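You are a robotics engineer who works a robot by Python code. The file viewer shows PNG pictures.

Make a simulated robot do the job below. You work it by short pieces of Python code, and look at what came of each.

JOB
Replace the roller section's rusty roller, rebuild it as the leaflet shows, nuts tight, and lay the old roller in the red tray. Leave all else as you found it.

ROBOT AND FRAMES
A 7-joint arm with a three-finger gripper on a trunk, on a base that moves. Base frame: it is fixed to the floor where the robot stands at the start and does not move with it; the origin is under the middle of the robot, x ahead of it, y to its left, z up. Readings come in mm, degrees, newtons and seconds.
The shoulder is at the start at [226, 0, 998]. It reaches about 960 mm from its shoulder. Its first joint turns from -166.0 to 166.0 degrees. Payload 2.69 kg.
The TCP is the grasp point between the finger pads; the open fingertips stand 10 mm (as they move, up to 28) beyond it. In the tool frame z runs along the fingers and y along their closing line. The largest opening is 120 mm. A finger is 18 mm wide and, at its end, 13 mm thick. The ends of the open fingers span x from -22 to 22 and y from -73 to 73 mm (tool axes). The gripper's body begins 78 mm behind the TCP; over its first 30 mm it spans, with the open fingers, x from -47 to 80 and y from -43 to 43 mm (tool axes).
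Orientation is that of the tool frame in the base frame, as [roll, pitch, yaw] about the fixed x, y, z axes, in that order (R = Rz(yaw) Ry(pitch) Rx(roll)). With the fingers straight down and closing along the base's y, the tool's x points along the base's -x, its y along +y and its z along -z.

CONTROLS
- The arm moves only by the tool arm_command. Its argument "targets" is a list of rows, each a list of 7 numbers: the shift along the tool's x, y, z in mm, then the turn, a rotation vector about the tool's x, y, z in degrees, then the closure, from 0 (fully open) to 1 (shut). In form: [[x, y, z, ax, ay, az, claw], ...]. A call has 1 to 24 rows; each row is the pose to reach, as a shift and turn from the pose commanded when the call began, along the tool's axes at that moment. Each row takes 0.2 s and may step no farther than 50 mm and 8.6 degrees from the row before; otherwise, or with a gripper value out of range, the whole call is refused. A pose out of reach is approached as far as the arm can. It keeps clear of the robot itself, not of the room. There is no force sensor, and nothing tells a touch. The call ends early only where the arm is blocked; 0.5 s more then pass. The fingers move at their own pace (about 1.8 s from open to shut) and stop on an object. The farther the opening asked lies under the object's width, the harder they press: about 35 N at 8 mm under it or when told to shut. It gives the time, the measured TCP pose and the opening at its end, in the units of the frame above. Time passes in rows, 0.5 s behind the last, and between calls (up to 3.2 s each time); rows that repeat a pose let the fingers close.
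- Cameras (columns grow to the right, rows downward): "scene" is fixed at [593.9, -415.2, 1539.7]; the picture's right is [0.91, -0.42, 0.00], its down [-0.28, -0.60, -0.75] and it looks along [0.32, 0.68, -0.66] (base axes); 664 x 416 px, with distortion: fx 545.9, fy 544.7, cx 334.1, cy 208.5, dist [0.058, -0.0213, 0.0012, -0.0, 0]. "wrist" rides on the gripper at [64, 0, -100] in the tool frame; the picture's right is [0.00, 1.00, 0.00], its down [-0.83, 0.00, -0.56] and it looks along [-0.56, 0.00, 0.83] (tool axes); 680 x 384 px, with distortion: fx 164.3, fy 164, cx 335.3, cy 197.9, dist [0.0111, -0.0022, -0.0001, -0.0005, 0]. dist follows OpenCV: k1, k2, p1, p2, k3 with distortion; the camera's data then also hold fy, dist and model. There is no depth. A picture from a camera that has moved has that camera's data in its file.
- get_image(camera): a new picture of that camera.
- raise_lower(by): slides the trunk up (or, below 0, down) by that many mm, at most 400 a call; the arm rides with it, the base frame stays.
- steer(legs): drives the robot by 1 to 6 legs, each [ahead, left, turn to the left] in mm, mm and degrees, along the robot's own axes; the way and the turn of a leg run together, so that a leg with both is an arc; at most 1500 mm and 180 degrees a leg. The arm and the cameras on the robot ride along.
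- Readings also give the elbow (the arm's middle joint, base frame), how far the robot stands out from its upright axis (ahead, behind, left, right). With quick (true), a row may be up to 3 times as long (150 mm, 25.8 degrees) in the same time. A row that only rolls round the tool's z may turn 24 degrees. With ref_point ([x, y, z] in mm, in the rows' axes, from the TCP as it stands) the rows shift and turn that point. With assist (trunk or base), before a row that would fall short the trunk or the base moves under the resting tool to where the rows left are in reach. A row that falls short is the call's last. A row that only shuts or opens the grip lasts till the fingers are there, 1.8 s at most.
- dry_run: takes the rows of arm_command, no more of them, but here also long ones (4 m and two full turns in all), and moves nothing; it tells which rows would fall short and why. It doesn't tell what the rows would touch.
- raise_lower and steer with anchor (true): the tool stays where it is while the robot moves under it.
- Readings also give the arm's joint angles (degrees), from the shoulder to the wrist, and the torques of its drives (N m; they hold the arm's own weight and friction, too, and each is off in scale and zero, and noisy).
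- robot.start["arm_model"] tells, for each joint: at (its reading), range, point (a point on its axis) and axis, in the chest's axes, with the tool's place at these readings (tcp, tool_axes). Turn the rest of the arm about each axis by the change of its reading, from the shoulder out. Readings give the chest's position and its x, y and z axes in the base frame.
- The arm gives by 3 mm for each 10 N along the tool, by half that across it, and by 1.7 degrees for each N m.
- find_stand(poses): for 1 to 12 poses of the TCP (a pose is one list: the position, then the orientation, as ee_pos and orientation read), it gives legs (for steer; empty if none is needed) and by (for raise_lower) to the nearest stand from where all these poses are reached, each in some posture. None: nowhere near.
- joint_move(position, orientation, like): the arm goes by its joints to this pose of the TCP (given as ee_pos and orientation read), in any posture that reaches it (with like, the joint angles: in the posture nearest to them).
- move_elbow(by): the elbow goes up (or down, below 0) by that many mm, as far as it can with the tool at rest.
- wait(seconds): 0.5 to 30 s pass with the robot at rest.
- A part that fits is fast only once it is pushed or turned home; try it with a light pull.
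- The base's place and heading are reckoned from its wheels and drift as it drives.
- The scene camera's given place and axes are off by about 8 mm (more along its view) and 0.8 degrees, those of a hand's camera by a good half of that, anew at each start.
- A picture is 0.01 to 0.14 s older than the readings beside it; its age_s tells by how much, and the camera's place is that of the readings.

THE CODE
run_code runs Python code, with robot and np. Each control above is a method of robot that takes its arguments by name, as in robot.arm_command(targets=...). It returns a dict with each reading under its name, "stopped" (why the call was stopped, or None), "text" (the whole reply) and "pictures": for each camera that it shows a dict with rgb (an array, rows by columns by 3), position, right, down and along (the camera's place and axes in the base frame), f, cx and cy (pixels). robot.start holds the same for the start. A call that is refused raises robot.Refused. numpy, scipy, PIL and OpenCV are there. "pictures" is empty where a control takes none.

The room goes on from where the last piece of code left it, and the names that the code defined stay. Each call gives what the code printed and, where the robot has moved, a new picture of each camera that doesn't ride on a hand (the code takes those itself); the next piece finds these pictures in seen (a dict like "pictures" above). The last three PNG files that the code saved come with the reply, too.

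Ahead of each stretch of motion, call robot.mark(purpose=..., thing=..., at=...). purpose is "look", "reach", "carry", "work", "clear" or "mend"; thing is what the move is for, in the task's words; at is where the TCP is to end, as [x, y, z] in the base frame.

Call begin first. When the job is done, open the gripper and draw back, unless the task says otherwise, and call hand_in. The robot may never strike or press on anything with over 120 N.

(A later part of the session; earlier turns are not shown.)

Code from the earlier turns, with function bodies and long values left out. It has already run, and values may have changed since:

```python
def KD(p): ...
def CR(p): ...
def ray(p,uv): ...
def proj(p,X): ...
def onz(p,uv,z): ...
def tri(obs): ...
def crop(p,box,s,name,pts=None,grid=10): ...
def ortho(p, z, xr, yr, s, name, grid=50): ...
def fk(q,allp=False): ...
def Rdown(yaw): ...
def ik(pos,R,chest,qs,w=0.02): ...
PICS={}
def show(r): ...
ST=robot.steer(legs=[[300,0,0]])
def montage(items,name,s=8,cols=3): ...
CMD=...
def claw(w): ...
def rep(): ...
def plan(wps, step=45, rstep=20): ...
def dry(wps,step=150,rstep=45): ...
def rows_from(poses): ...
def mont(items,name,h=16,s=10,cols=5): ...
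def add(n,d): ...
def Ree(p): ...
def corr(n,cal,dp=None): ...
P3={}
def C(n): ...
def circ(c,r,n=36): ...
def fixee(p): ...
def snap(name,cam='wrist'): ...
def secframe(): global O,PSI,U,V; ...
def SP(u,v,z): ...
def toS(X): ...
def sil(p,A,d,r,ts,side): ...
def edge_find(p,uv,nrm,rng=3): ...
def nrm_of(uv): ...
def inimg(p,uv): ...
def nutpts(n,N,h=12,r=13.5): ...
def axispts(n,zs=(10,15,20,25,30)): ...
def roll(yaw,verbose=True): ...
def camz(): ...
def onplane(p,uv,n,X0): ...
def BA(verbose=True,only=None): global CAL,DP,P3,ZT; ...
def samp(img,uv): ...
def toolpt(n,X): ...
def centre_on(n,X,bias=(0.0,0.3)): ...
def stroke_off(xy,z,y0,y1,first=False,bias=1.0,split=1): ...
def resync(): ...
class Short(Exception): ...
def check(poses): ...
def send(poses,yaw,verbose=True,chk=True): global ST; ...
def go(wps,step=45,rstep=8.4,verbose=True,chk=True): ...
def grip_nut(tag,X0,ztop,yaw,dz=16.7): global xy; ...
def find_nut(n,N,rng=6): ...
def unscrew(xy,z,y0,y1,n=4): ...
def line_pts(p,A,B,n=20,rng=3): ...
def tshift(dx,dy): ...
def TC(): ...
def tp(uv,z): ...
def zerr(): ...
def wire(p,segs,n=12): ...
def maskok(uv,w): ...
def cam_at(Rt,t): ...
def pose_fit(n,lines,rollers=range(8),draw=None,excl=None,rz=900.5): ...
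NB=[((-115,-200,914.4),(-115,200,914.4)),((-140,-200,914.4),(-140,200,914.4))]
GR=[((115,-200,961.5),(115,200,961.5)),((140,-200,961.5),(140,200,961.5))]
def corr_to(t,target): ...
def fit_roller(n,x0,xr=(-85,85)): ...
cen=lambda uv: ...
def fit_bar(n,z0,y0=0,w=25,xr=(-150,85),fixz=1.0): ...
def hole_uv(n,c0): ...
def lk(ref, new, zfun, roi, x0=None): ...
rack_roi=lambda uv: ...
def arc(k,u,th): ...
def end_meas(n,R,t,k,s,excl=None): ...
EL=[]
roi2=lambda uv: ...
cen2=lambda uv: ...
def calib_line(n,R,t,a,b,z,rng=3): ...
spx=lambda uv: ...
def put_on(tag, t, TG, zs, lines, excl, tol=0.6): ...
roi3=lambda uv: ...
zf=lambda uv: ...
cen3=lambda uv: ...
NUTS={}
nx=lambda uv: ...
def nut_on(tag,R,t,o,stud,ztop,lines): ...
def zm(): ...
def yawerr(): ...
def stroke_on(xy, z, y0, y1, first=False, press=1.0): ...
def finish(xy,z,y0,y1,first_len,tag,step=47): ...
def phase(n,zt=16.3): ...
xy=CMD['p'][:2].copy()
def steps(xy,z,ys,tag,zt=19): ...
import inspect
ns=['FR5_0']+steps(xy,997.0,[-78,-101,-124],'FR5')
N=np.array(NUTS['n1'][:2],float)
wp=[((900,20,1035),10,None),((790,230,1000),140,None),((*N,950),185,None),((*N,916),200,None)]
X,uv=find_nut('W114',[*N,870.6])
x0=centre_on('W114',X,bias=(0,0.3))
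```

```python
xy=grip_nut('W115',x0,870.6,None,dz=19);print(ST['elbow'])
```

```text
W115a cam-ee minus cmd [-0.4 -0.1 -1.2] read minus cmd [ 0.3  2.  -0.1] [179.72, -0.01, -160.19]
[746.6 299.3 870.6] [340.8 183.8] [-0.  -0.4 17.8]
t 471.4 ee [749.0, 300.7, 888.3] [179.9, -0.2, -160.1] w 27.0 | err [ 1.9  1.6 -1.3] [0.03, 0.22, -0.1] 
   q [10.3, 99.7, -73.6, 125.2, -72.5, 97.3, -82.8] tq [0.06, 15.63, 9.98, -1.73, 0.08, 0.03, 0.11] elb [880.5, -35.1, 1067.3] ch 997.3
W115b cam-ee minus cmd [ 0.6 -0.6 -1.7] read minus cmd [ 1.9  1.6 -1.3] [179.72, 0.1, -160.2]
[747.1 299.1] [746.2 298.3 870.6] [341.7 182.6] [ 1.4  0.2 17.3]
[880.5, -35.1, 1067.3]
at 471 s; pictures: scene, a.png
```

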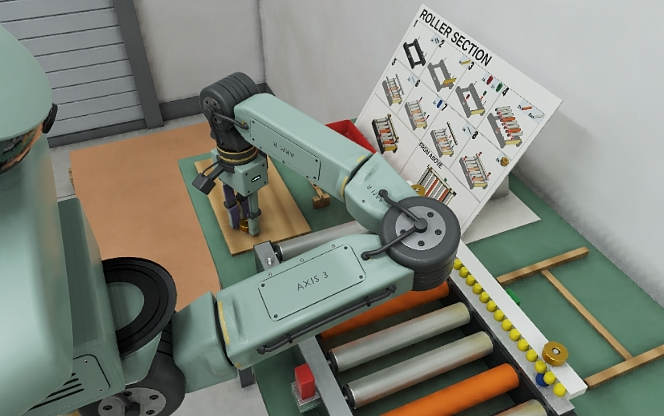

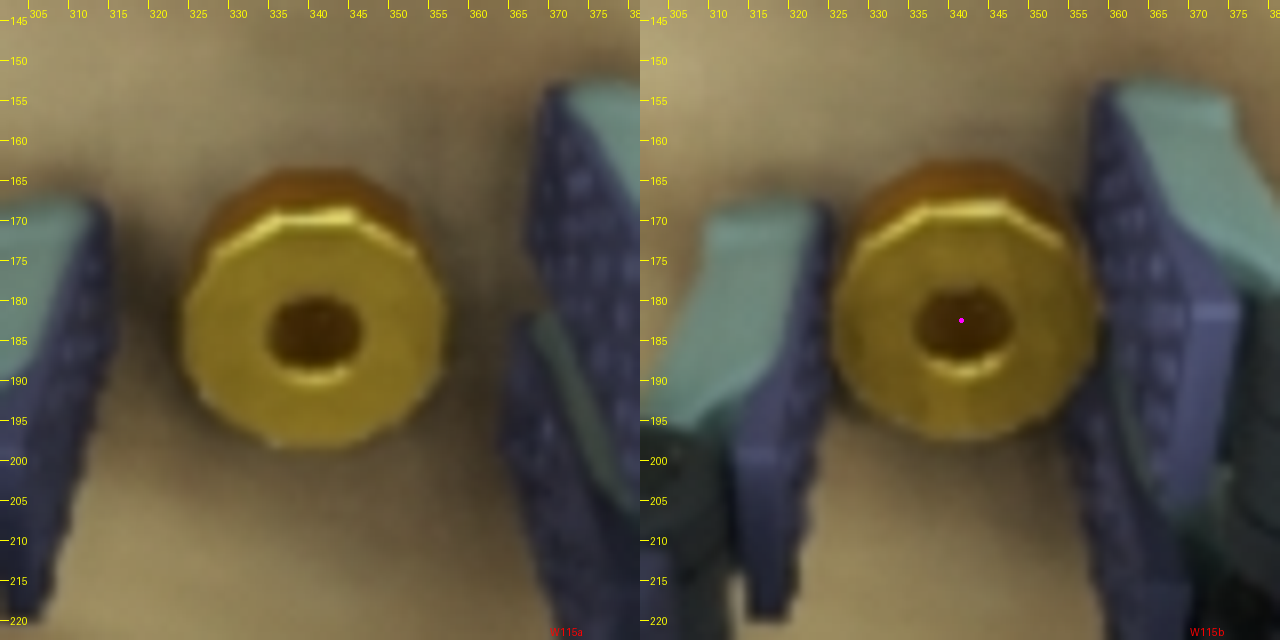

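```python
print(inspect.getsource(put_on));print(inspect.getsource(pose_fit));print(P3['NL'],P3['NR'])
S=np.array(P3['NL'][:2])
robot.mark(purpose='carry',thing='third nut',at=[float(S[0]),float(S[1]),953.0])
wp=[((*xy,917),None,None),((745,265,975),222,None),((743,205,1005),246,None),((*S,1005),270,None)]
print(check(plan(wp,45,8.4)[0]))
go(wp)
p=snap('W116');X,uv=find_nut('W116',p['ee']-[0,0,18.3]);o=toolpt('W116',X);print(uv,o)
R,t=pose_fit('W116',EL+NB+GR,excl=nx,draw=True)
```

```text
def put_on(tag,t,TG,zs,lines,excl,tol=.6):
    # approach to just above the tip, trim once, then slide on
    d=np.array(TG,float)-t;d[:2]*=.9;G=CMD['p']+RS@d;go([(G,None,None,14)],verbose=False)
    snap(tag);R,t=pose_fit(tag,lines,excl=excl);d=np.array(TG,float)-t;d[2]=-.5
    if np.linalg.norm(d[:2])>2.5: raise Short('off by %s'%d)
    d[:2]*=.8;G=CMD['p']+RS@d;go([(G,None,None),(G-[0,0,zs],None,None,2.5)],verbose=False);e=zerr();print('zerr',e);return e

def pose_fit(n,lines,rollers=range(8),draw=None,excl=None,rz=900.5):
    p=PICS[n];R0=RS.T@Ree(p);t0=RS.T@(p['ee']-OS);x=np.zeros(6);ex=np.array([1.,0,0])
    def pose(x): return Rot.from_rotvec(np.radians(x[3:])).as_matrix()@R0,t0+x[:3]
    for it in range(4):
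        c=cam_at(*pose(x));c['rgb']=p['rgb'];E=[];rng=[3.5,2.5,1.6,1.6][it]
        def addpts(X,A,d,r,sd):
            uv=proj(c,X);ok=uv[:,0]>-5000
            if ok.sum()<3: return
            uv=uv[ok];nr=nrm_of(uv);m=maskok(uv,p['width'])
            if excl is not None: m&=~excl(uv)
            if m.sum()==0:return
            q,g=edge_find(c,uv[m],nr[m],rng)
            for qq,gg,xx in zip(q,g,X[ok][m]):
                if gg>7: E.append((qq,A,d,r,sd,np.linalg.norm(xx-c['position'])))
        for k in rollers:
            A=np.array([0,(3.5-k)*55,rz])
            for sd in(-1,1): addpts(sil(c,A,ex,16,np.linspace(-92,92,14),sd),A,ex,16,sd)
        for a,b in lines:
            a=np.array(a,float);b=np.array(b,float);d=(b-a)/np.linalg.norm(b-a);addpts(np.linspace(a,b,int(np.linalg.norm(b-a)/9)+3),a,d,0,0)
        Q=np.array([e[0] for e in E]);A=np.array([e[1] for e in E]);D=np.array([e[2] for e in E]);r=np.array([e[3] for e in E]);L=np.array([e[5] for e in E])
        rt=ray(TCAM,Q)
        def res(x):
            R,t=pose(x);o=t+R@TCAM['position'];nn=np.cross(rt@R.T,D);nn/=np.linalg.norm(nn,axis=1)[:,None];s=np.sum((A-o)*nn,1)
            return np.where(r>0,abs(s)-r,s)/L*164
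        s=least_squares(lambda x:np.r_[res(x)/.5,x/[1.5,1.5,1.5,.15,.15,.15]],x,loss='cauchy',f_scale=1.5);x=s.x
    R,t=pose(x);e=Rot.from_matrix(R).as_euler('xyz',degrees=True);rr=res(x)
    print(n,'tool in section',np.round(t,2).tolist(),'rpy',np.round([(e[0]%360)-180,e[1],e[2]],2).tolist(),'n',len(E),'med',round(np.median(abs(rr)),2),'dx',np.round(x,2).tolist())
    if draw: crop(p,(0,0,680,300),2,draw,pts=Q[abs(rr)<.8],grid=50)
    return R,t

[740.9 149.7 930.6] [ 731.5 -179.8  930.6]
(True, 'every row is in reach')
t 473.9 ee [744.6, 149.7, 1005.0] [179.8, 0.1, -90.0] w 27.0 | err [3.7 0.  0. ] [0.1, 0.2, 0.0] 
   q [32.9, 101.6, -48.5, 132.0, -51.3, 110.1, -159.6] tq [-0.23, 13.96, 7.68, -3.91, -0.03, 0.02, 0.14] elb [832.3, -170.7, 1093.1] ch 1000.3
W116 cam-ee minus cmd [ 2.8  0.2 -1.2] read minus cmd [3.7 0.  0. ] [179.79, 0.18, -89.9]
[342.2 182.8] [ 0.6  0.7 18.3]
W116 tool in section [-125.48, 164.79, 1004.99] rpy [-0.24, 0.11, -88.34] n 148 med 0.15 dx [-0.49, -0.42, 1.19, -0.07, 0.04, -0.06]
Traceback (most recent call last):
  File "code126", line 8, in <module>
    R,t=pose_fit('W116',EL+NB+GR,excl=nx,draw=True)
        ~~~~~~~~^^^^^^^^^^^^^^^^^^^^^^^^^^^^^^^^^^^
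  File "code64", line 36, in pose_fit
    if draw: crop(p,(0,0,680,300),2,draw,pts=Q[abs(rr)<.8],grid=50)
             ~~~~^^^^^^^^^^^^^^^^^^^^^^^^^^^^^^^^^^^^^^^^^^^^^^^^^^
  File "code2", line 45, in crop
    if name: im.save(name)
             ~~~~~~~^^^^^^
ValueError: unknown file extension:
at 474 s; pictures: scene
```

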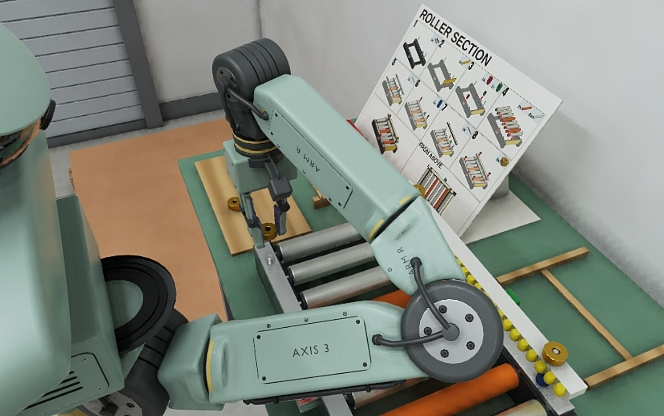

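```python
R,t=pose_fit('W116',EL+NB+GR,excl=nx,draw='a.png')
c=cam_at(R,t);c['rgb']=PICS['W116']['rgb']
pts=np.vstack([proj(c,np.array([-127.5+4*np.cos(a),165+4*np.sin(a),z])) for z in (930.6,914.4) for a in np.linspace(0,6.28,10)])
print(pts[:2])
crop(c,(300,110,390,210),9,'b.png',pts=pts)
```

```text
W116 tool in section [-125.48, 164.79, 1004.99] rpy [-0.24, 0.11, -88.34] n 148 med 0.15 dx [-0.49, -0.42, 1.19, -0.07, 0.04, -0.06]
[[337.9 158.5]
 [338.6 160.8]]
at 474 s; pictures: a.png, b.png
```

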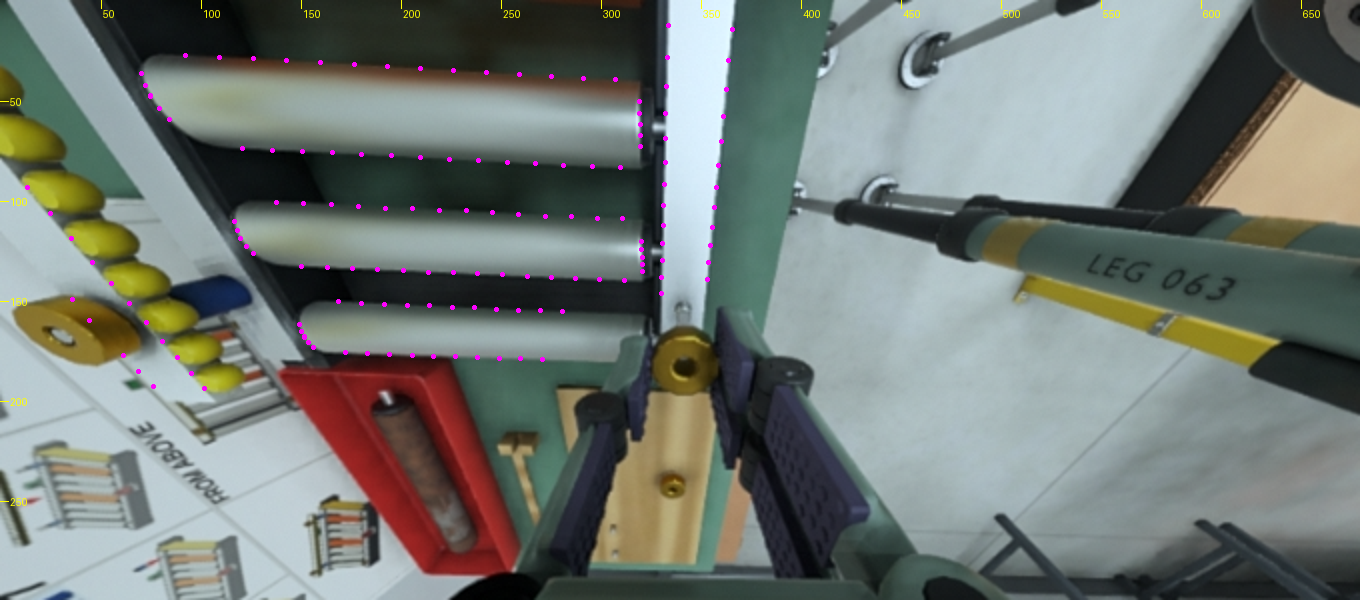

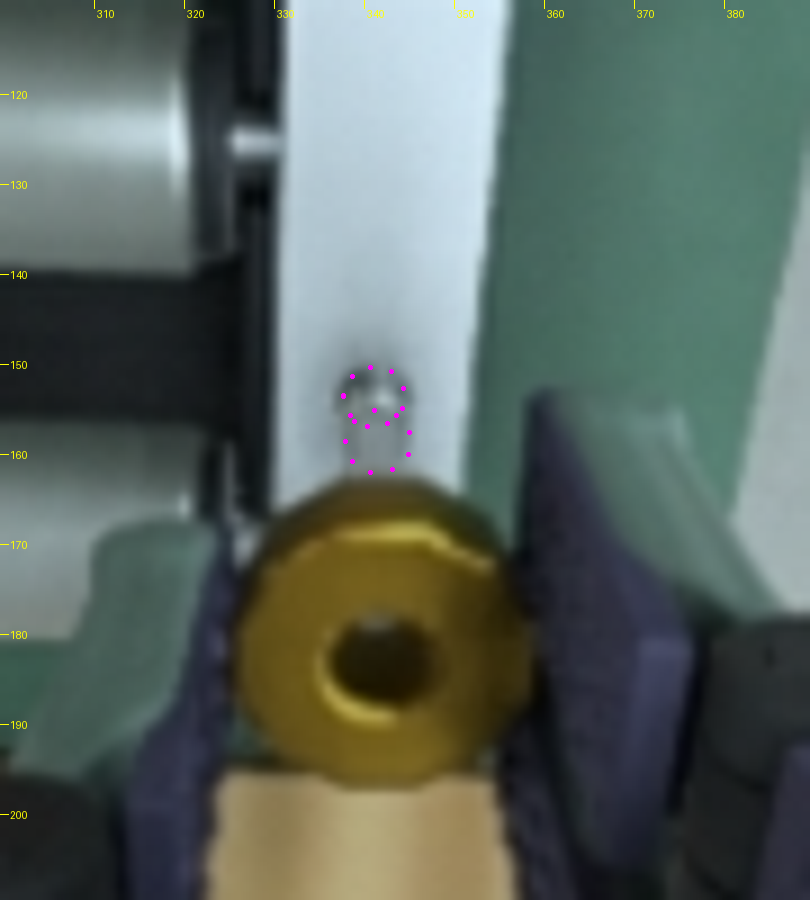

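```python
R,t=nut_on('W117',R,t,o,(-127.5,165),930.6+1.8,EL+NB)
print(CMD['p'],ST['ee_pos'],zm())
mont([('W117',(342,183)),('W117c',(342,183))],'a.png',h=40,s=8,cols=2)
```

```text
W117 cam-ee minus cmd [ 0.1 -1.8 -1.6] read minus cmd [ 0.3 -2.1 -1.4] [179.79, 0.2, -90.14]
W117 tool in section [-128.58, 164.67, 966.66] rpy [-0.18, 0.19, -88.54] n 120 med 0.09 dx [0.2, 0.84, 0.33, -0.01, -0.03, -0.02]
zerr 0.5491134304834304
t 477.0 ee [742.2, 150.2, 953.5] [-180.0, 0.1, -90.1] w 27.0 | err [ 1.1 -1.   3.6] [0.1, -0.0, -0.1] 
   q [33.4, 97.0, -54.4, 138.0, -57.6, 107.3, -158.3] tq [-1.03, 13.26, 5.36, -1.1, 0.47, -0.62, 0.17] elb [841.1, -175.2, 1065.3] ch 1000.2
zerr 3.606577077236693
W117c cam-ee minus cmd [ 0.2 -1.5  3.6] read minus cmd [ 1.1 -1.   3.6] [179.99, -0.08, -90.18]
W117c tool in section [-126.96, 165.82, 953.14] rpy [0.03, -0.07, -88.59] n 114 med 0.09 dx [0.38, 0.82, -0.37, 0.01, -0.04, -0.04]
[341.8 182.6]
[741.1 151.2 949.9] [742.2, 150.2, 953.5] 953.5065770772367
at 477 s; pictures: scene, a.png
```

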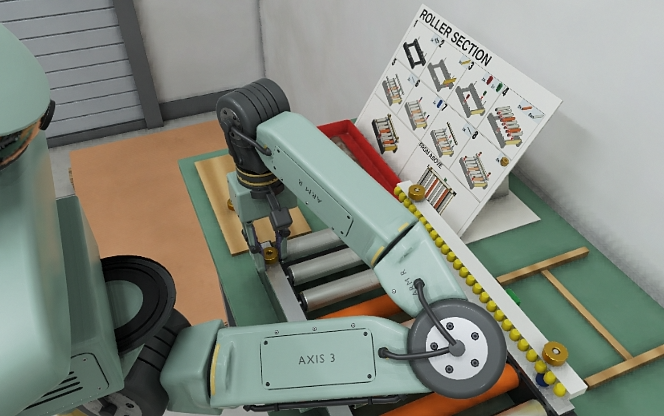

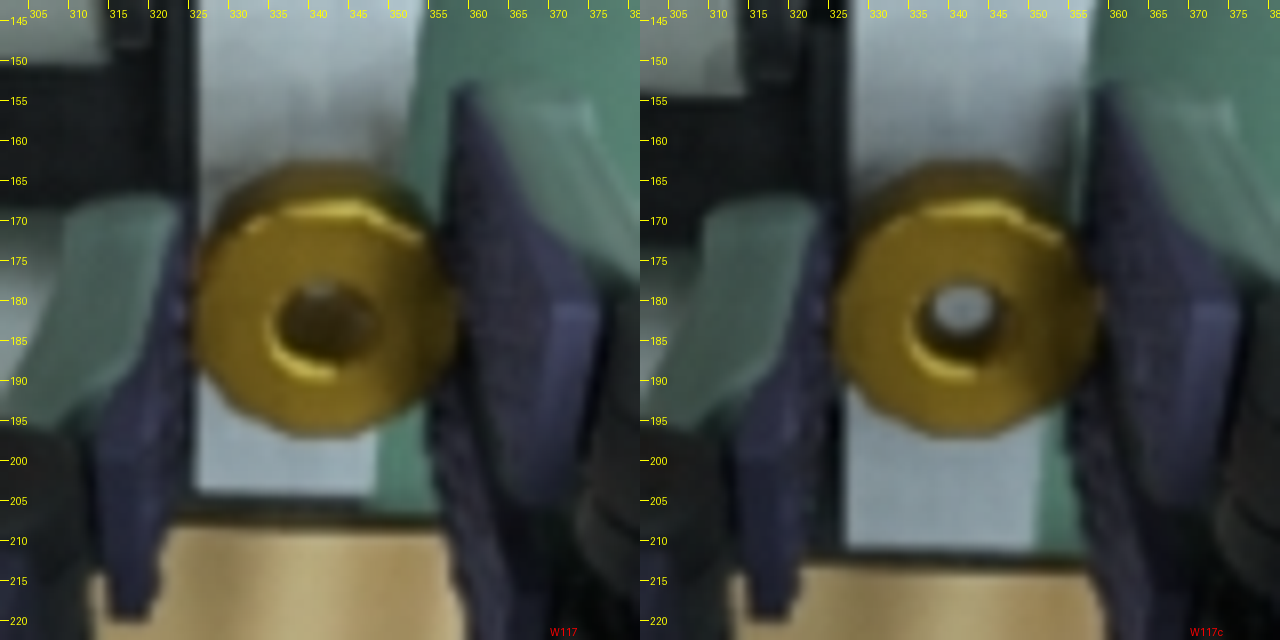

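```python
xy=np.array([740.9,150.0])
robot.mark(purpose='work',thing='near left nut',at=[740.9,150.0,949.5])
stroke_on(xy,zm(),270,-66,first=True,press=2.5);snap('NL1')
print(ST['joint angles'],ST["joints allow a turn about the tool's z of"])
mont([('W117c',(342,183)),('NL1',(342,183))],'a.png',h=40,s=8,cols=2)
```

```text
to -66 z 953.5 -> 951.3 w 27.0 26.7 tq7 0.15 yawerr -0.5
NL1 cam-ee minus cmd [0.3 0.6 1.1] read minus cmd [1.6 0.5 1.8] [179.83, -0.04, -66.54]
[46.5, 116.4, -59.4, 137.9, -50.4, 88.6, 164.4] [10.0, -350.0]
at 480 s; pictures: scene, a.png
```

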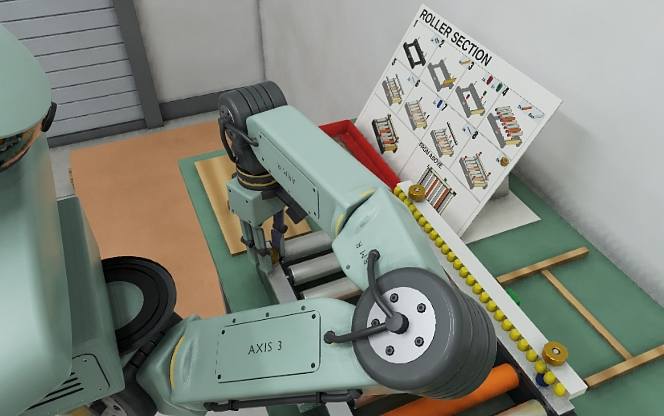

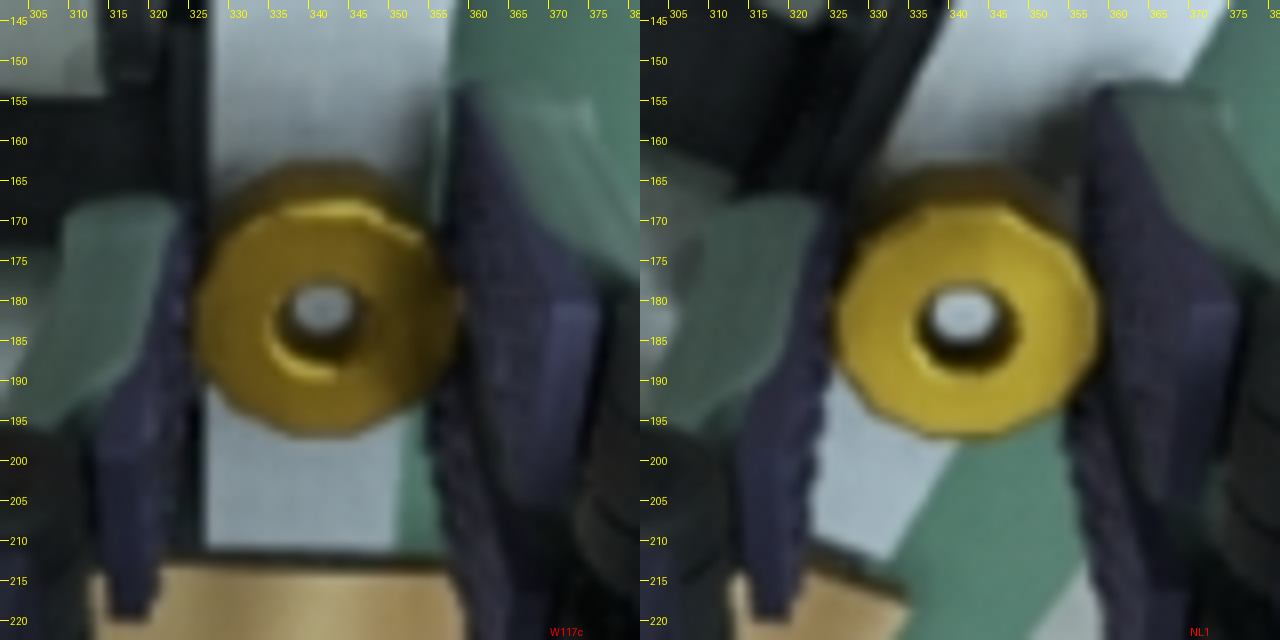

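```python
stroke_on(xy,952.4,270,-66,press=.5);snap('NL2')
stroke_on(xy,951.3,270,-66,press=.5);snap('NL3')
mont([('NL1',(342,183)),('NL2',(342,183)),('NL3',(342,183))],'a.png',h=30,s=7,cols=3)
```

```text
to -66 z 952.6 -> 951.2 w 26.7 26.7 tq7 0.15 yawerr -0.4
NL2 cam-ee minus cmd [ 0.9  0.9 -0.3] read minus cmd [0.  0.4 1.3] [179.88, -0.01, -66.43]
to -66 z 950.4 -> 949.2 w 26.7 26.7 tq7 0.14 yawerr -0.3
NL3 cam-ee minus cmd [-0.3 -1.9 -0.8] read minus cmd [ 0.8 -0.9 -0. ] [179.89, 0.05, -66.24]
at 497 s; pictures: scene, a.png
```

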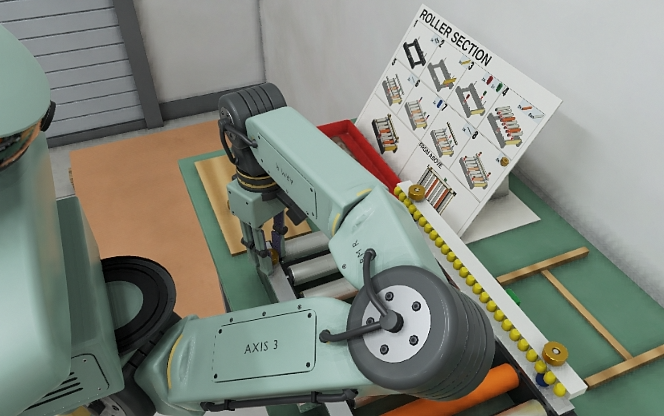

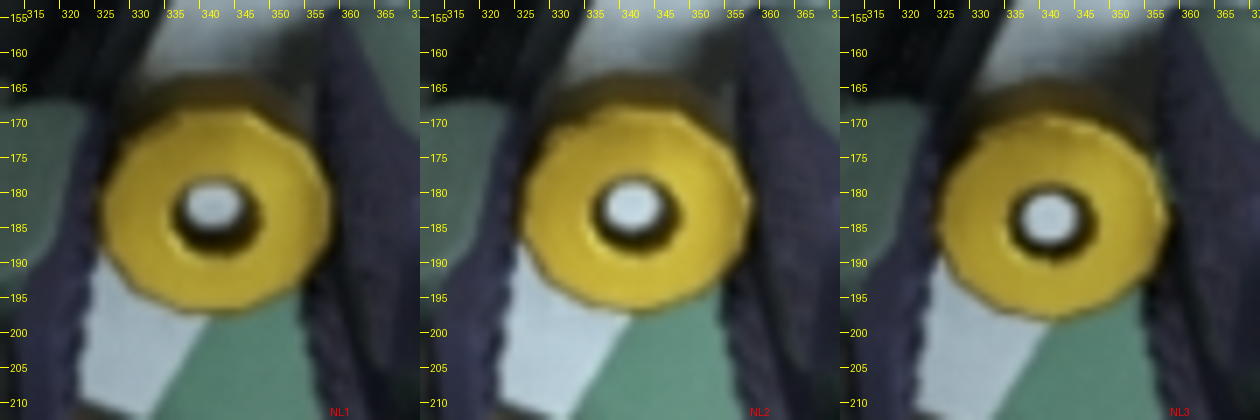

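```python
stroke_on(xy,950.4,270,26,press=.3);snap('NL4_26')
ns=['NL4_26']+steps(xy,949.0,[-20,-43,-66],'NL4')
for n in ns: phase(n,19)
mont([(n,(342,183)) for n in ns],'a.png',h=40,s=6,cols=2)
```

```text
to 26 z 951.0 -> 949.1 w 26.7 26.7 tq7 0.14 yawerr -0.2
NL4_26 cam-ee minus cmd [-0.8  1.  -0.7] read minus cmd [0.1 0.3 0.3] [179.89, 0.21, 25.8]
NL4_-20 cam-ee minus cmd [ 0.3 -0.7 -0.5] read minus cmd [ 0.9 -0.6 -0.3] [179.75, -0.31, -19.48]
   y -20 w 26.7 tq7 0.49 yawerr 0.6 z 948.6
NL4_-43 cam-ee minus cmd [ 1.5  0.4 -0.4] read minus cmd [0.6 1.  0.5] [179.81, 0.1, -42.49]
   y -43 w 26.7 tq7 0.45 yawerr 0.5 z 949.1
NL4_-66 cam-ee minus cmd [-0.2 -1.9 -0.2] read minus cmd [ 1.8 -0.8 -0.4] [179.78, 0.08, -65.64]
   y -66 w 26.7 tq7 0.56 yawerr 0.3 z 948.7
NL4_26 w 26.7 yaw 25.8 [(10, np.float64(0.39), np.float64(0.0)), (12, np.float64(0.34), np.float64(0.1)), (16, np.float64(0.03), np.float64(-9.8))]
NL4_-20 w 26.7 yaw -19.5 [(10, np.float64(0.21), np.float64(14.1)), (12, np.float64(0.21), np.float64(-14.1)), (16, np.float64(0.05), np.float64(6.4))]
NL4_-43 w 26.7 yaw -42.5 [(10, np.float64(0.05), np.float64(1.9)), (12, np.float64(0.19), np.float64(6.7)), (16, np.float64(0.01), np.float64(-0.6))]
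NL4_-66 w 26.7 yaw -65.6 [(10, np.float64(0.17), np.float64(15.7)), (12, np.float64(0.18), np.float64(9.7)), (16, np.float64(0.11), np.float64(-3.1))]
at 506 s; pictures: scene, a.png
```

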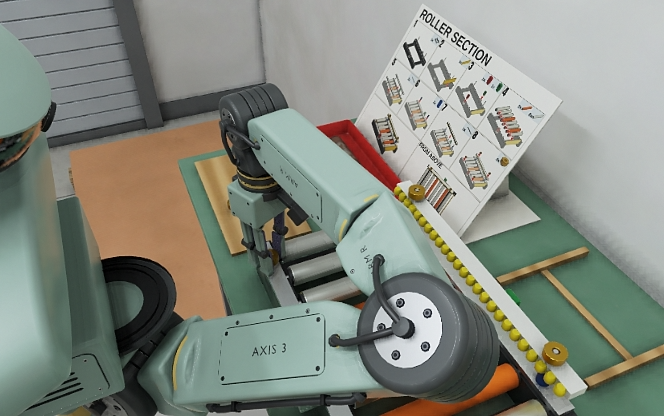

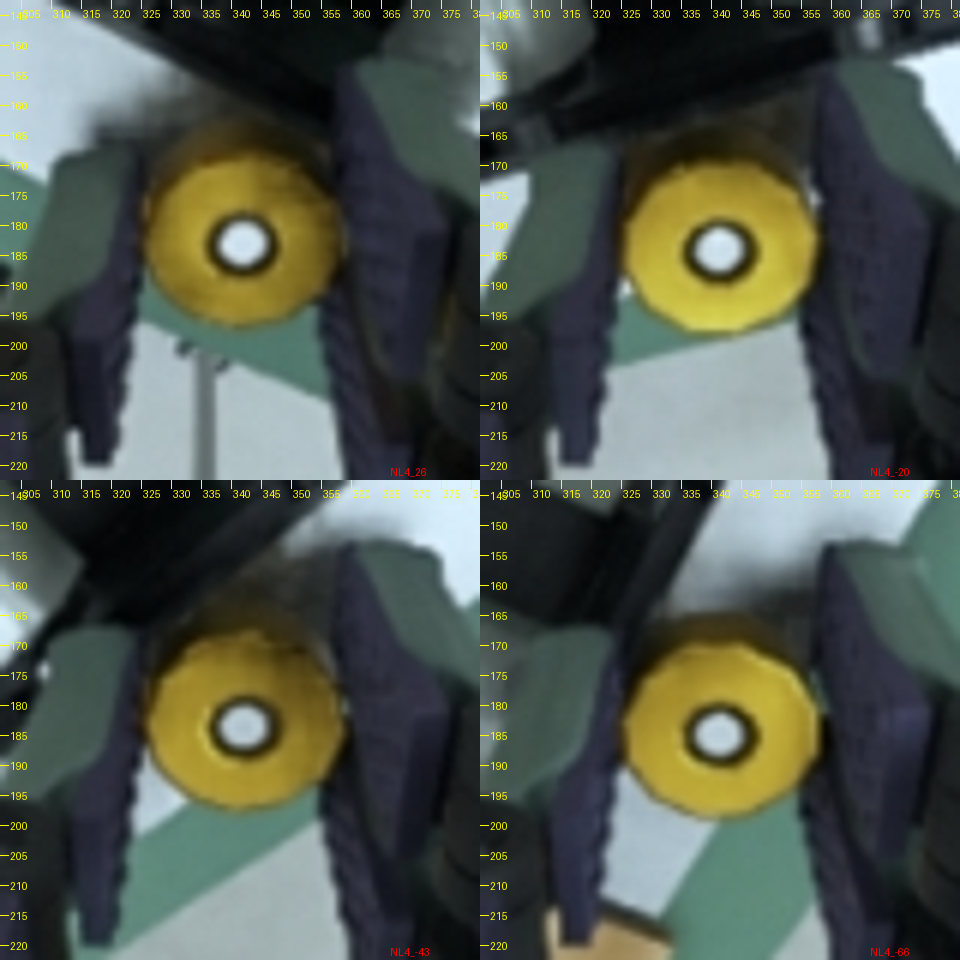

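```python
go([((*xy,949.8),None,None),(None,None,claw(38)),(None,4,None),(None,None,1.0)],rstep=23.5,verbose=False)
snap('NL5_0');print('w',ST['width'],'tq7',ST['joint torques'][6])
ns=['NL5_0']+steps(xy,949.3,[-19,-42,-65],'NL5')
for n in ns: phase(n,19)
mont([(n,(342,183)) for n in ns],'a.png',h=30,s=8,cols=2)
```

```text
NL5_0 cam-ee minus cmd [ 1.6 -0.7 -2.6] read minus cmd [ 1.  -0.4 -1.2] [-179.91, 0.17, 4.16]
w 27.1 tq7 0.15
NL5_-19 cam-ee minus cmd [ 0.4  0.4 -1.8] read minus cmd [ 1.6 -1.2 -2.2] [179.67, 0.17, -18.68]
   y -19 w 26.7 tq7 0.39 yawerr 0.4 z 947.3
NL5_-42 cam-ee minus cmd [-0.7  2.4 -0.4] read minus cmd [ 1.3 -0.9 -2.6] [179.56, 0.26, -41.64]
   y -42 w 26.7 tq7 0.39 yawerr 0.4 z 947.8
NL5_-65 cam-ee minus cmd [ 1.  -1.4 -3. ] read minus cmd [ 0.6 -1.9 -2.1] [179.76, -0.29, -64.5]
   y -65 w 26.7 tq7 0.54 yawerr 0.6 z 946.7
NL5_0 w 27.1 yaw 4.2 [(10, np.float64(0.12), np.float64(13.4)), (12, np.float64(0.06), np.float64(2.3)), (16, np.float64(0.11), np.float64(3.3))]
NL5_-19 w 26.7 yaw -18.7 [(10, np.float64(0.12), np.float64(-14.4)), (12, np.float64(0.17), np.float64(-2.4)), (16, np.float64(0.16), np.float64(10.2))]
NL5_-42 w 26.7 yaw -41.6 [(10, np.float64(0.2), np.float64(7.7)), (12, np.float64(0.28), np.float64(9.7)), (16, np.float64(0.14), np.float64(-3.9))]
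NL5_-65 w 26.7 yaw -64.5 [(10, np.float64(0.18), np.float64(17.7)), (12, np.float64(0.16), np.float64(11.9)), (16, np.float64(0.05), np.float64(-1.7))]
at 511 s; pictures: scene, a.png
```

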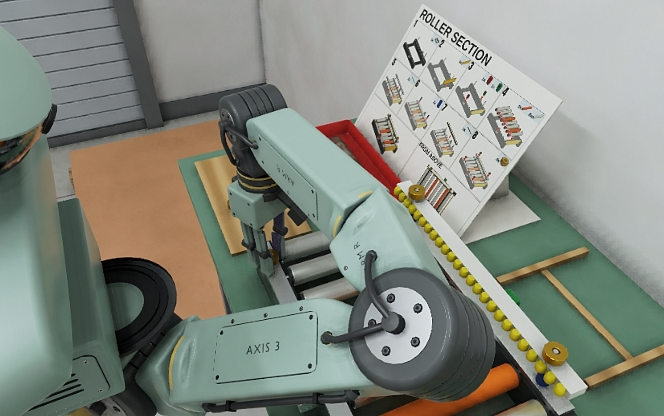

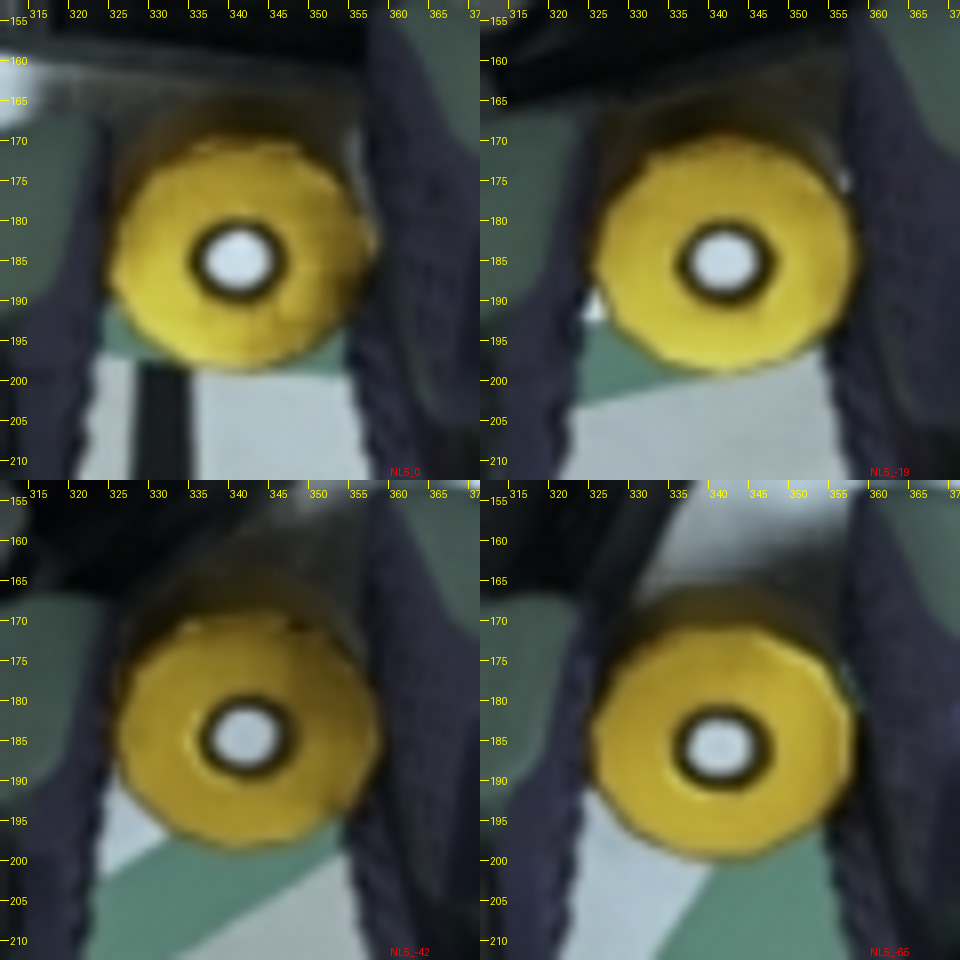

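```python
robot.mark(purpose='clear',thing='near left nut',at=[float(xy[0]),float(xy[1]),985.0])
go([((*xy,950),None,claw(44)),((*xy,985),-57,None)],verbose=False)
snap('W118')
N=np.array(NUTS['n4'][:2],float)
robot.mark(purpose='reach',thing='fourth nut',at=[float(N[0]),float(N[1]),889.6])
wp=[((742,260,990),-5,None),((743,345,955),40,None),((*N,916),60,None)]
print(check(plan(wp,45,8.4)[0]))
go(wp)
p=snap('W119');X,uv=find_nut('W119',[*N,870.6]);print(X,uv,toolpt('W119',X))
x0=centre_on('W119',X,bias=(0,0.3));print(x0)
mont([('W118',(342,180)),('W119',(342,180),uv)],'a.png',h=50,s=5,cols=2)
```

```text
W118 cam-ee minus cmd [ 0.3 -1.4  0.6] read minus cmd [ 1.2 -0.8  1.4] [179.78, -0.15, -57.28]
(True, 'every row is in reach')
t 515.8 ee [743.4, 363.7, 914.1] [179.8, 0.3, 60.0] w 43.8 | err [ 0.1 -0.6 -1.9] [-0.36, -0.02, 0.0] 
   q [-0.5, 103.4, -75.2, 114.0, -71.5, 98.0, 57.1] tq [0.54, 17.21, 10.99, -1.8, -0.03, 0.05, 0.17] elb [877.1, 38.3, 1091.9] ch 999.4
W119 cam-ee minus cmd [-0.4  0.3 -2.5] read minus cmd [ 0.1 -0.6 -1.9] [179.76, 0.35, 60.0]
[736.7 368.1 870.6] [332.9 170.5] [ 0.1 -7.3 42.9]
[736.8 368.2]
at 516 s; pictures: scene, a.png
```

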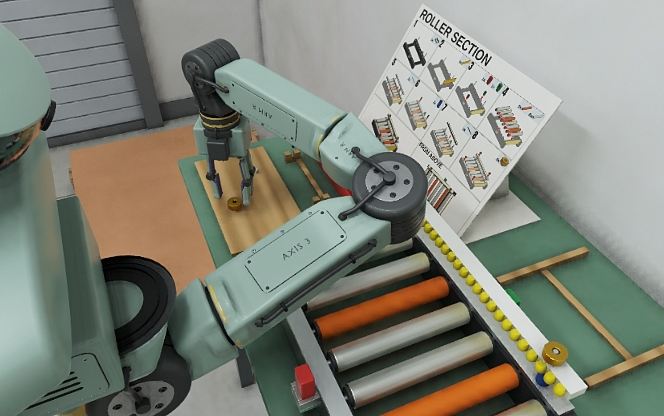

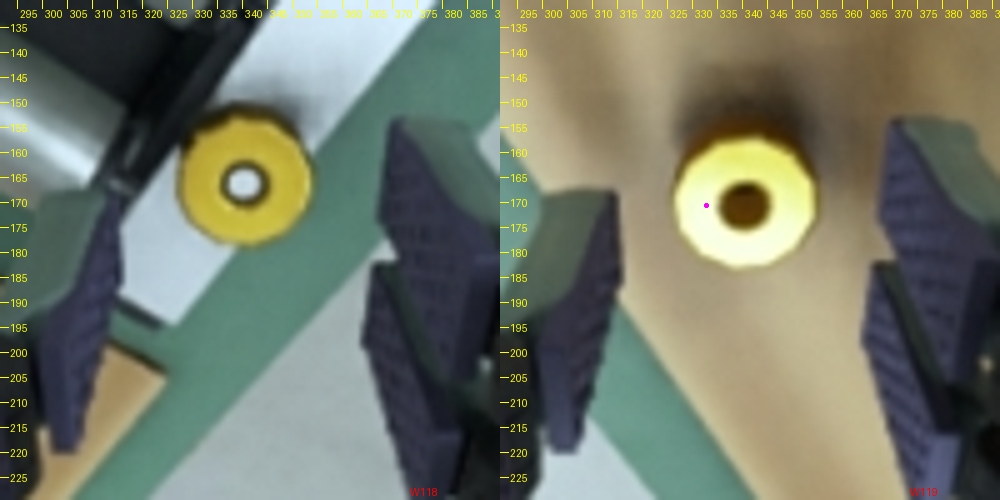

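```python
find_nut_old=find_nut
def find_hole(n,N,rng=4):
    p=C(n);im=p['rgb'].astype(float);g=im[...,:2].mean(-1);N=np.array(N,float)
    A=np.linspace(0,2*np.pi,36,endpoint=False);E=np.c_[np.cos(A),np.sin(A),0*A]
    best=None
    for dx in np.arange(-rng,rng+.01,.25):
        for dy in np.arange(-rng,rng+.01,.25):
            X=N+[dx,dy,0]
            s=samp(g,proj(p,X+E*6.3)).mean()-samp(g,proj(p,X+E*3.9)).mean()
            if best is None or s>best[0]: best=(s,X)
    return best[1],proj(p,best[1])
X,uv=find_hole('W119',[*N,870.6]);print(X,uv,toolpt('W119',X))
for n,Q in(('W114',[747.6,298.9,870.6]),('W115a',[746.6,299.3,870.6])):
    print(find_hole(n,Q),find_nut_old(n,Q))
x0=centre_on('W119',X,bias=(0,0.3));print(x0)
mont([('W119',(342,175),uv)],'a.png',h=30,s=8,cols=1)
```

```text
[742.8 364.3 870.6] [340.5 170.8] [-0.1 -0.1 42.9]
(array([747.4, 298.9, 870.6]), array([340.3, 169.5])) (array([747.6, 298.9, 870.6]), array([340.2, 169.7]))
(array([746.6, 299.3, 870.6]), array([340.8, 183.8])) (array([746.6, 299.3, 870.6]), array([340.8, 183.8]))
[743.  364.4]
at 516 s; pictures: a.png
```

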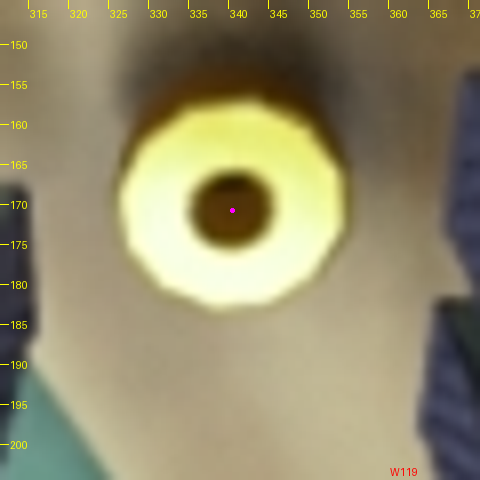

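```python
find_nut=find_hole
xy=grip_nut('W120',x0,870.6,None,dz=19)
find_nut=find_nut_old
```

```text
W120a cam-ee minus cmd [-2.1  0.4 -1.3] read minus cmd [ 0.4  1.  -1.1] [179.71, 0.24, 59.76]
[741.7 363.9 870.6] [342.6 184.2] [-0.3  1.1 17.7]
t 518.1 ee [744.2, 364.1, 889.3] [179.7, 0.2, 59.8] w 26.8 | err [ 0.7  0.3 -0.3] [-0.32, -0.16, -0.2] 
   q [-0.2, 101.8, -77.8, 115.6, -74.0, 95.9, 57.7] tq [0.14, 17.12, 10.68, -1.49, 0.05, 0.07, 0.09] elb [877.4, 31.1, 1079.6] ch 999.4
W120b cam-ee minus cmd [-0.2  0.  -1.2] read minus cmd [ 0.7  0.3 -0.3] [179.71, 0.28, 59.78]
[743.5 363.8] [743.  362.8 870.6] [341.5 184.8] [-1.   0.2 17.8]
at 518 s; pictures: scene, a.png
```

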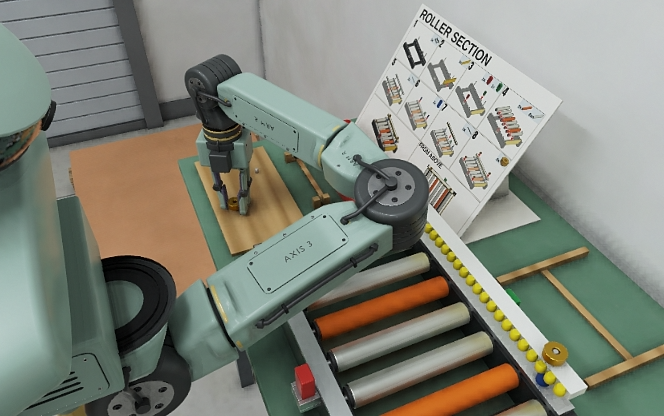

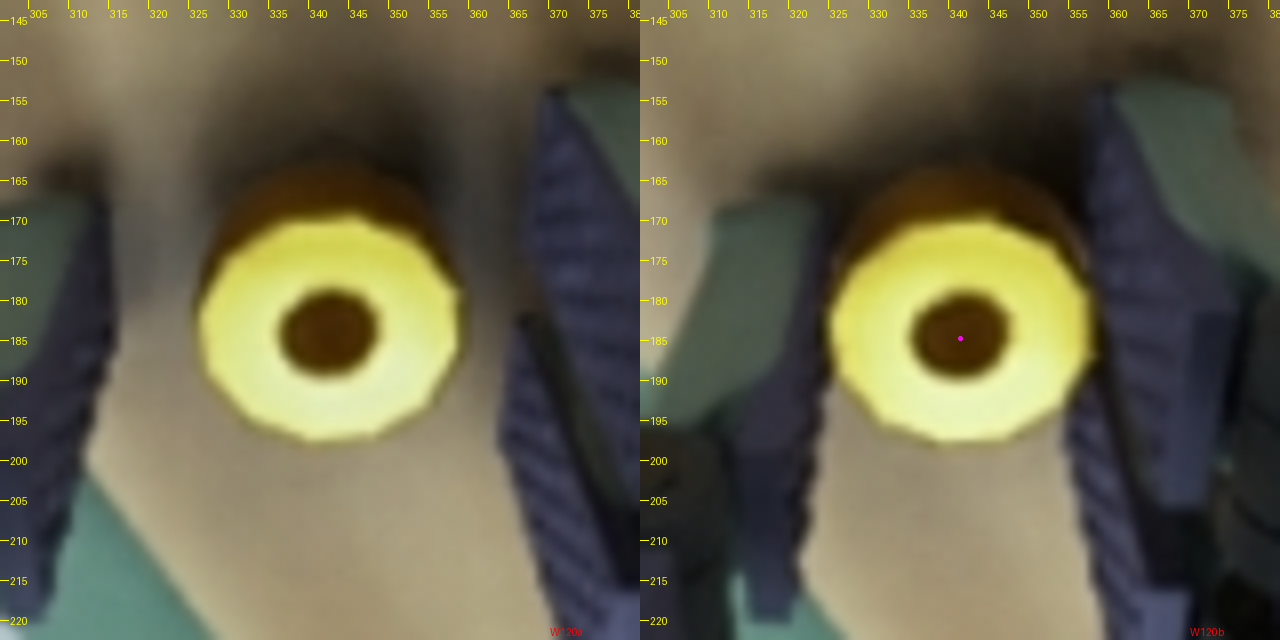

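```python
S=np.array(P3['NR'][:2])
robot.mark(purpose='carry',thing='fourth nut',at=[float(S[0]),float(S[1]),953.0])
wp=[((*xy,917),None,None),((765,280,985),80,None),((810,100,1003),115,None),((812,-105,1005),157,None),((775,-170,1005),182,None),((*S,1005),205,None)]
ps=plan(wp,45,8.4)[0];print(len(ps),check(ps))
go(wp)
p=snap('W121');X,uv=find_hole('W121',p['ee']-[0,0,18.3]);o=toolpt('W121',X);print(uv,o,find_nut_old('W121',p['ee']-[0,0,18.3])[1])
R,t=pose_fit('W121',EL+NB,excl=nx,draw='a.png')
c=cam_at(R,t);c['rgb']=PICS['W121']['rgb']
pts=np.vstack([proj(c,np.array([-127.5+4*np.cos(a),-165+4*np.sin(a),z])) for z in (930.6,914.4) for a in np.linspace(0,6.28,10)]+[uv])
crop(c,(300,110,390,210),9,'b.png',pts=pts)
```

```text
20 (True, 'every row is in reach')
t 522.6 ee [731.7, -178.8, 1008.0] [-179.7, 0.0, -154.9] w 26.8 | err [0.2 1.  3. ] [-0.27, -0.13, 0.1] 
   q [108.2, 101.8, -48.9, 130.8, -52.4, 110.8, -171.3] tq [-0.19, 14.32, 7.68, -4.07, 0.16, 0.17, 0.18] elb [442.2, -341.6, 1094.9] ch 999.8
W121 cam-ee minus cmd [-0.7 -0.3  2. ] read minus cmd [0.2 1.  3. ] [-179.7, -0.08, -155.01]
[341.8 184. ] [-0.5  0.4 18.3] [341.9 183.9]
W121 tool in section [-128.21, -164.82, 1007.01] rpy [0.31, -0.06, -153.35] n 108 med 0.31 dx [0.24, 0.2, -0.01, -0.01, -0.02, 0.03]
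at 523 s; pictures: scene, a.png, b.png
```

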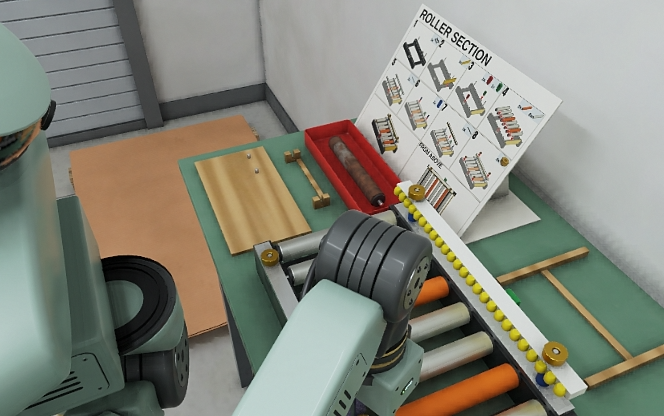

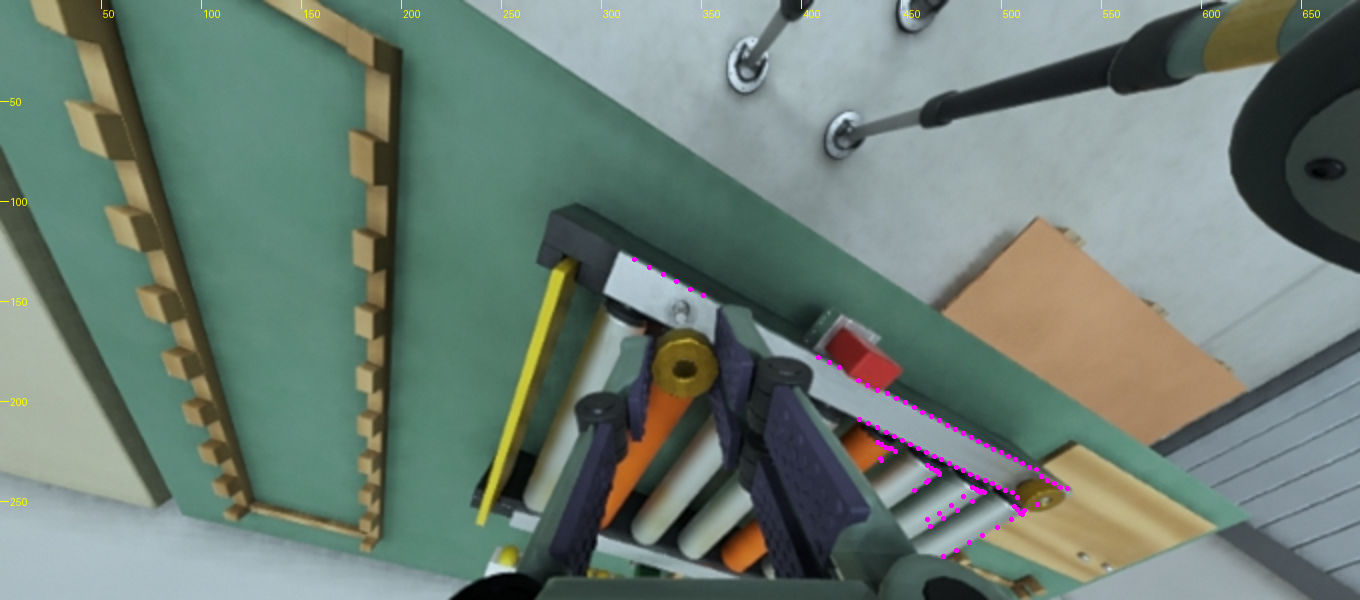

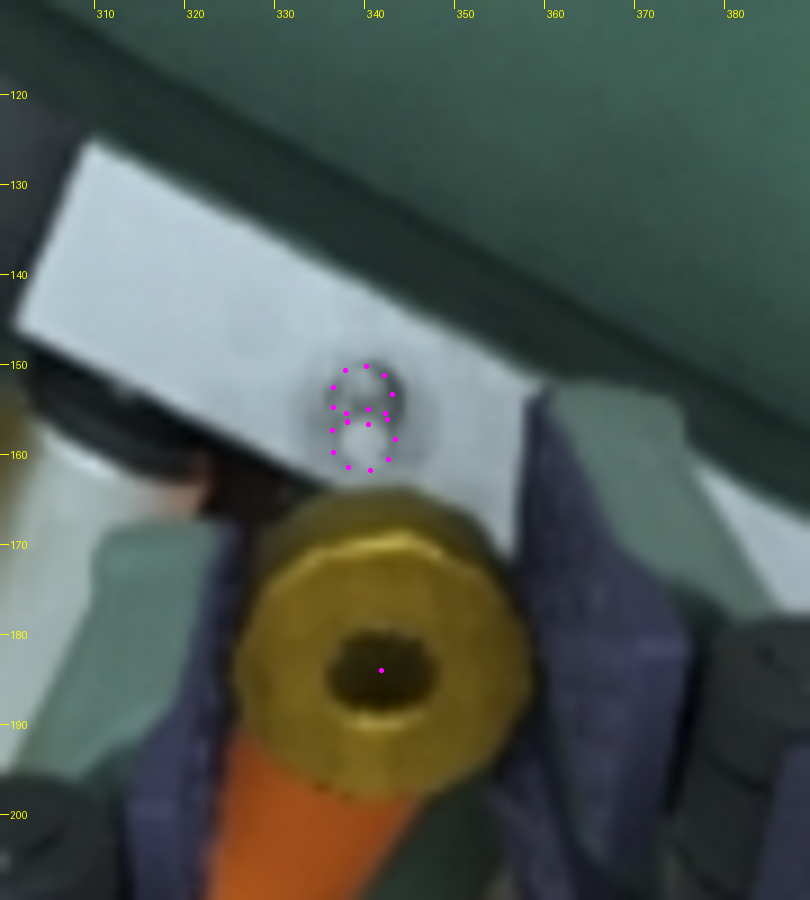

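```python
def backp(c,uv,z):
    d=ray(c,np.array([uv],float))[0];return c['position']+d*(z-c['position'][2])/d[2]
a=backp(c,(309.3,125.0),914.4);b=backp(c,(301.3,145.3),914.4);print(a,b,backp(c,(340.0,158.4),930.6),backp(c,(340.2,153.3),914.4));print(NB)
ve=(a[1]+b[1])/2
END=[((-137,ve,914.4),(-118,ve,914.4))]
R,t=pose_fit('W121',EL+NB+END*3,excl=nx)
R,t=nut_on('W122',R,t,o,(-127.5,-165),930.6+1.8,EL+NB+END*3)
print(CMD['p'],ST['ee_pos'],zm())
mont([('W122',(342,183)),('W122c',(342,183))],'a.png',h=40,s=8,cols=2)
```

```text
[-140.1 -209.2  914.4] [-115.5 -209.2  914.4] [-127.6 -164.9  930.6] [-128.  -164.6  914.4]
[((-115, -200, 914.4), (-115, 200, 914.4)), ((-140, -200, 914.4), (-140, 200, 914.4))]
W121 tool in section [-128.23, -164.79, 1006.97] rpy [0.3, -0.06, -153.37] n 123 med 0.26 dx [0.23, 0.24, -0.05, 0.01, -0.01, 0.01]
W122 cam-ee minus cmd [0.1 0.8 0.1] read minus cmd [0.5 0.2 0.7] [-179.96, -0.19, -155.1]
W122 tool in section [-127.46, -164.88, 965.82] rpy [-0.06, -0.11, -153.52] n 107 med 0.35 dx [-0.27, -0.22, -0.17, 0.13, -0.03, -0.05]
zerr 0.45914396345960995
t 525.6 ee [732.5, -179.7, 952.9] [-179.8, 0.0, -155.2] w 26.8 | err [0.8 1.4 3. ] [-0.18, -0.08, -0.2] 
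   q [109.4, 97.7, -55.2, 136.5, -58.5, 107.2, -170.9] tq [-0.85, 12.29, 5.14, -1.23, 0.3, -0.42, 0.11] elb [434.4, -344.4, 1065.4] ch 997.6
zerr 2.838933296055643
W122c cam-ee minus cmd [-1.   0.7  2.7] read minus cmd [0.8 1.4 3. ] [-179.89, -0.11, -155.1]
W122c tool in section [-127.64, -165.58, 952.31] rpy [0.12, -0.1, -153.51] n 90 med 0.31 dx [0.85, -0.24, -0.27, -0.01, -0.02, -0.03]
[341.8 184. ]
[ 731.7 -181.1  949.9] [732.5, -179.7, 952.9] 952.7389332960556
at 526 s; pictures: scene, a.png
```

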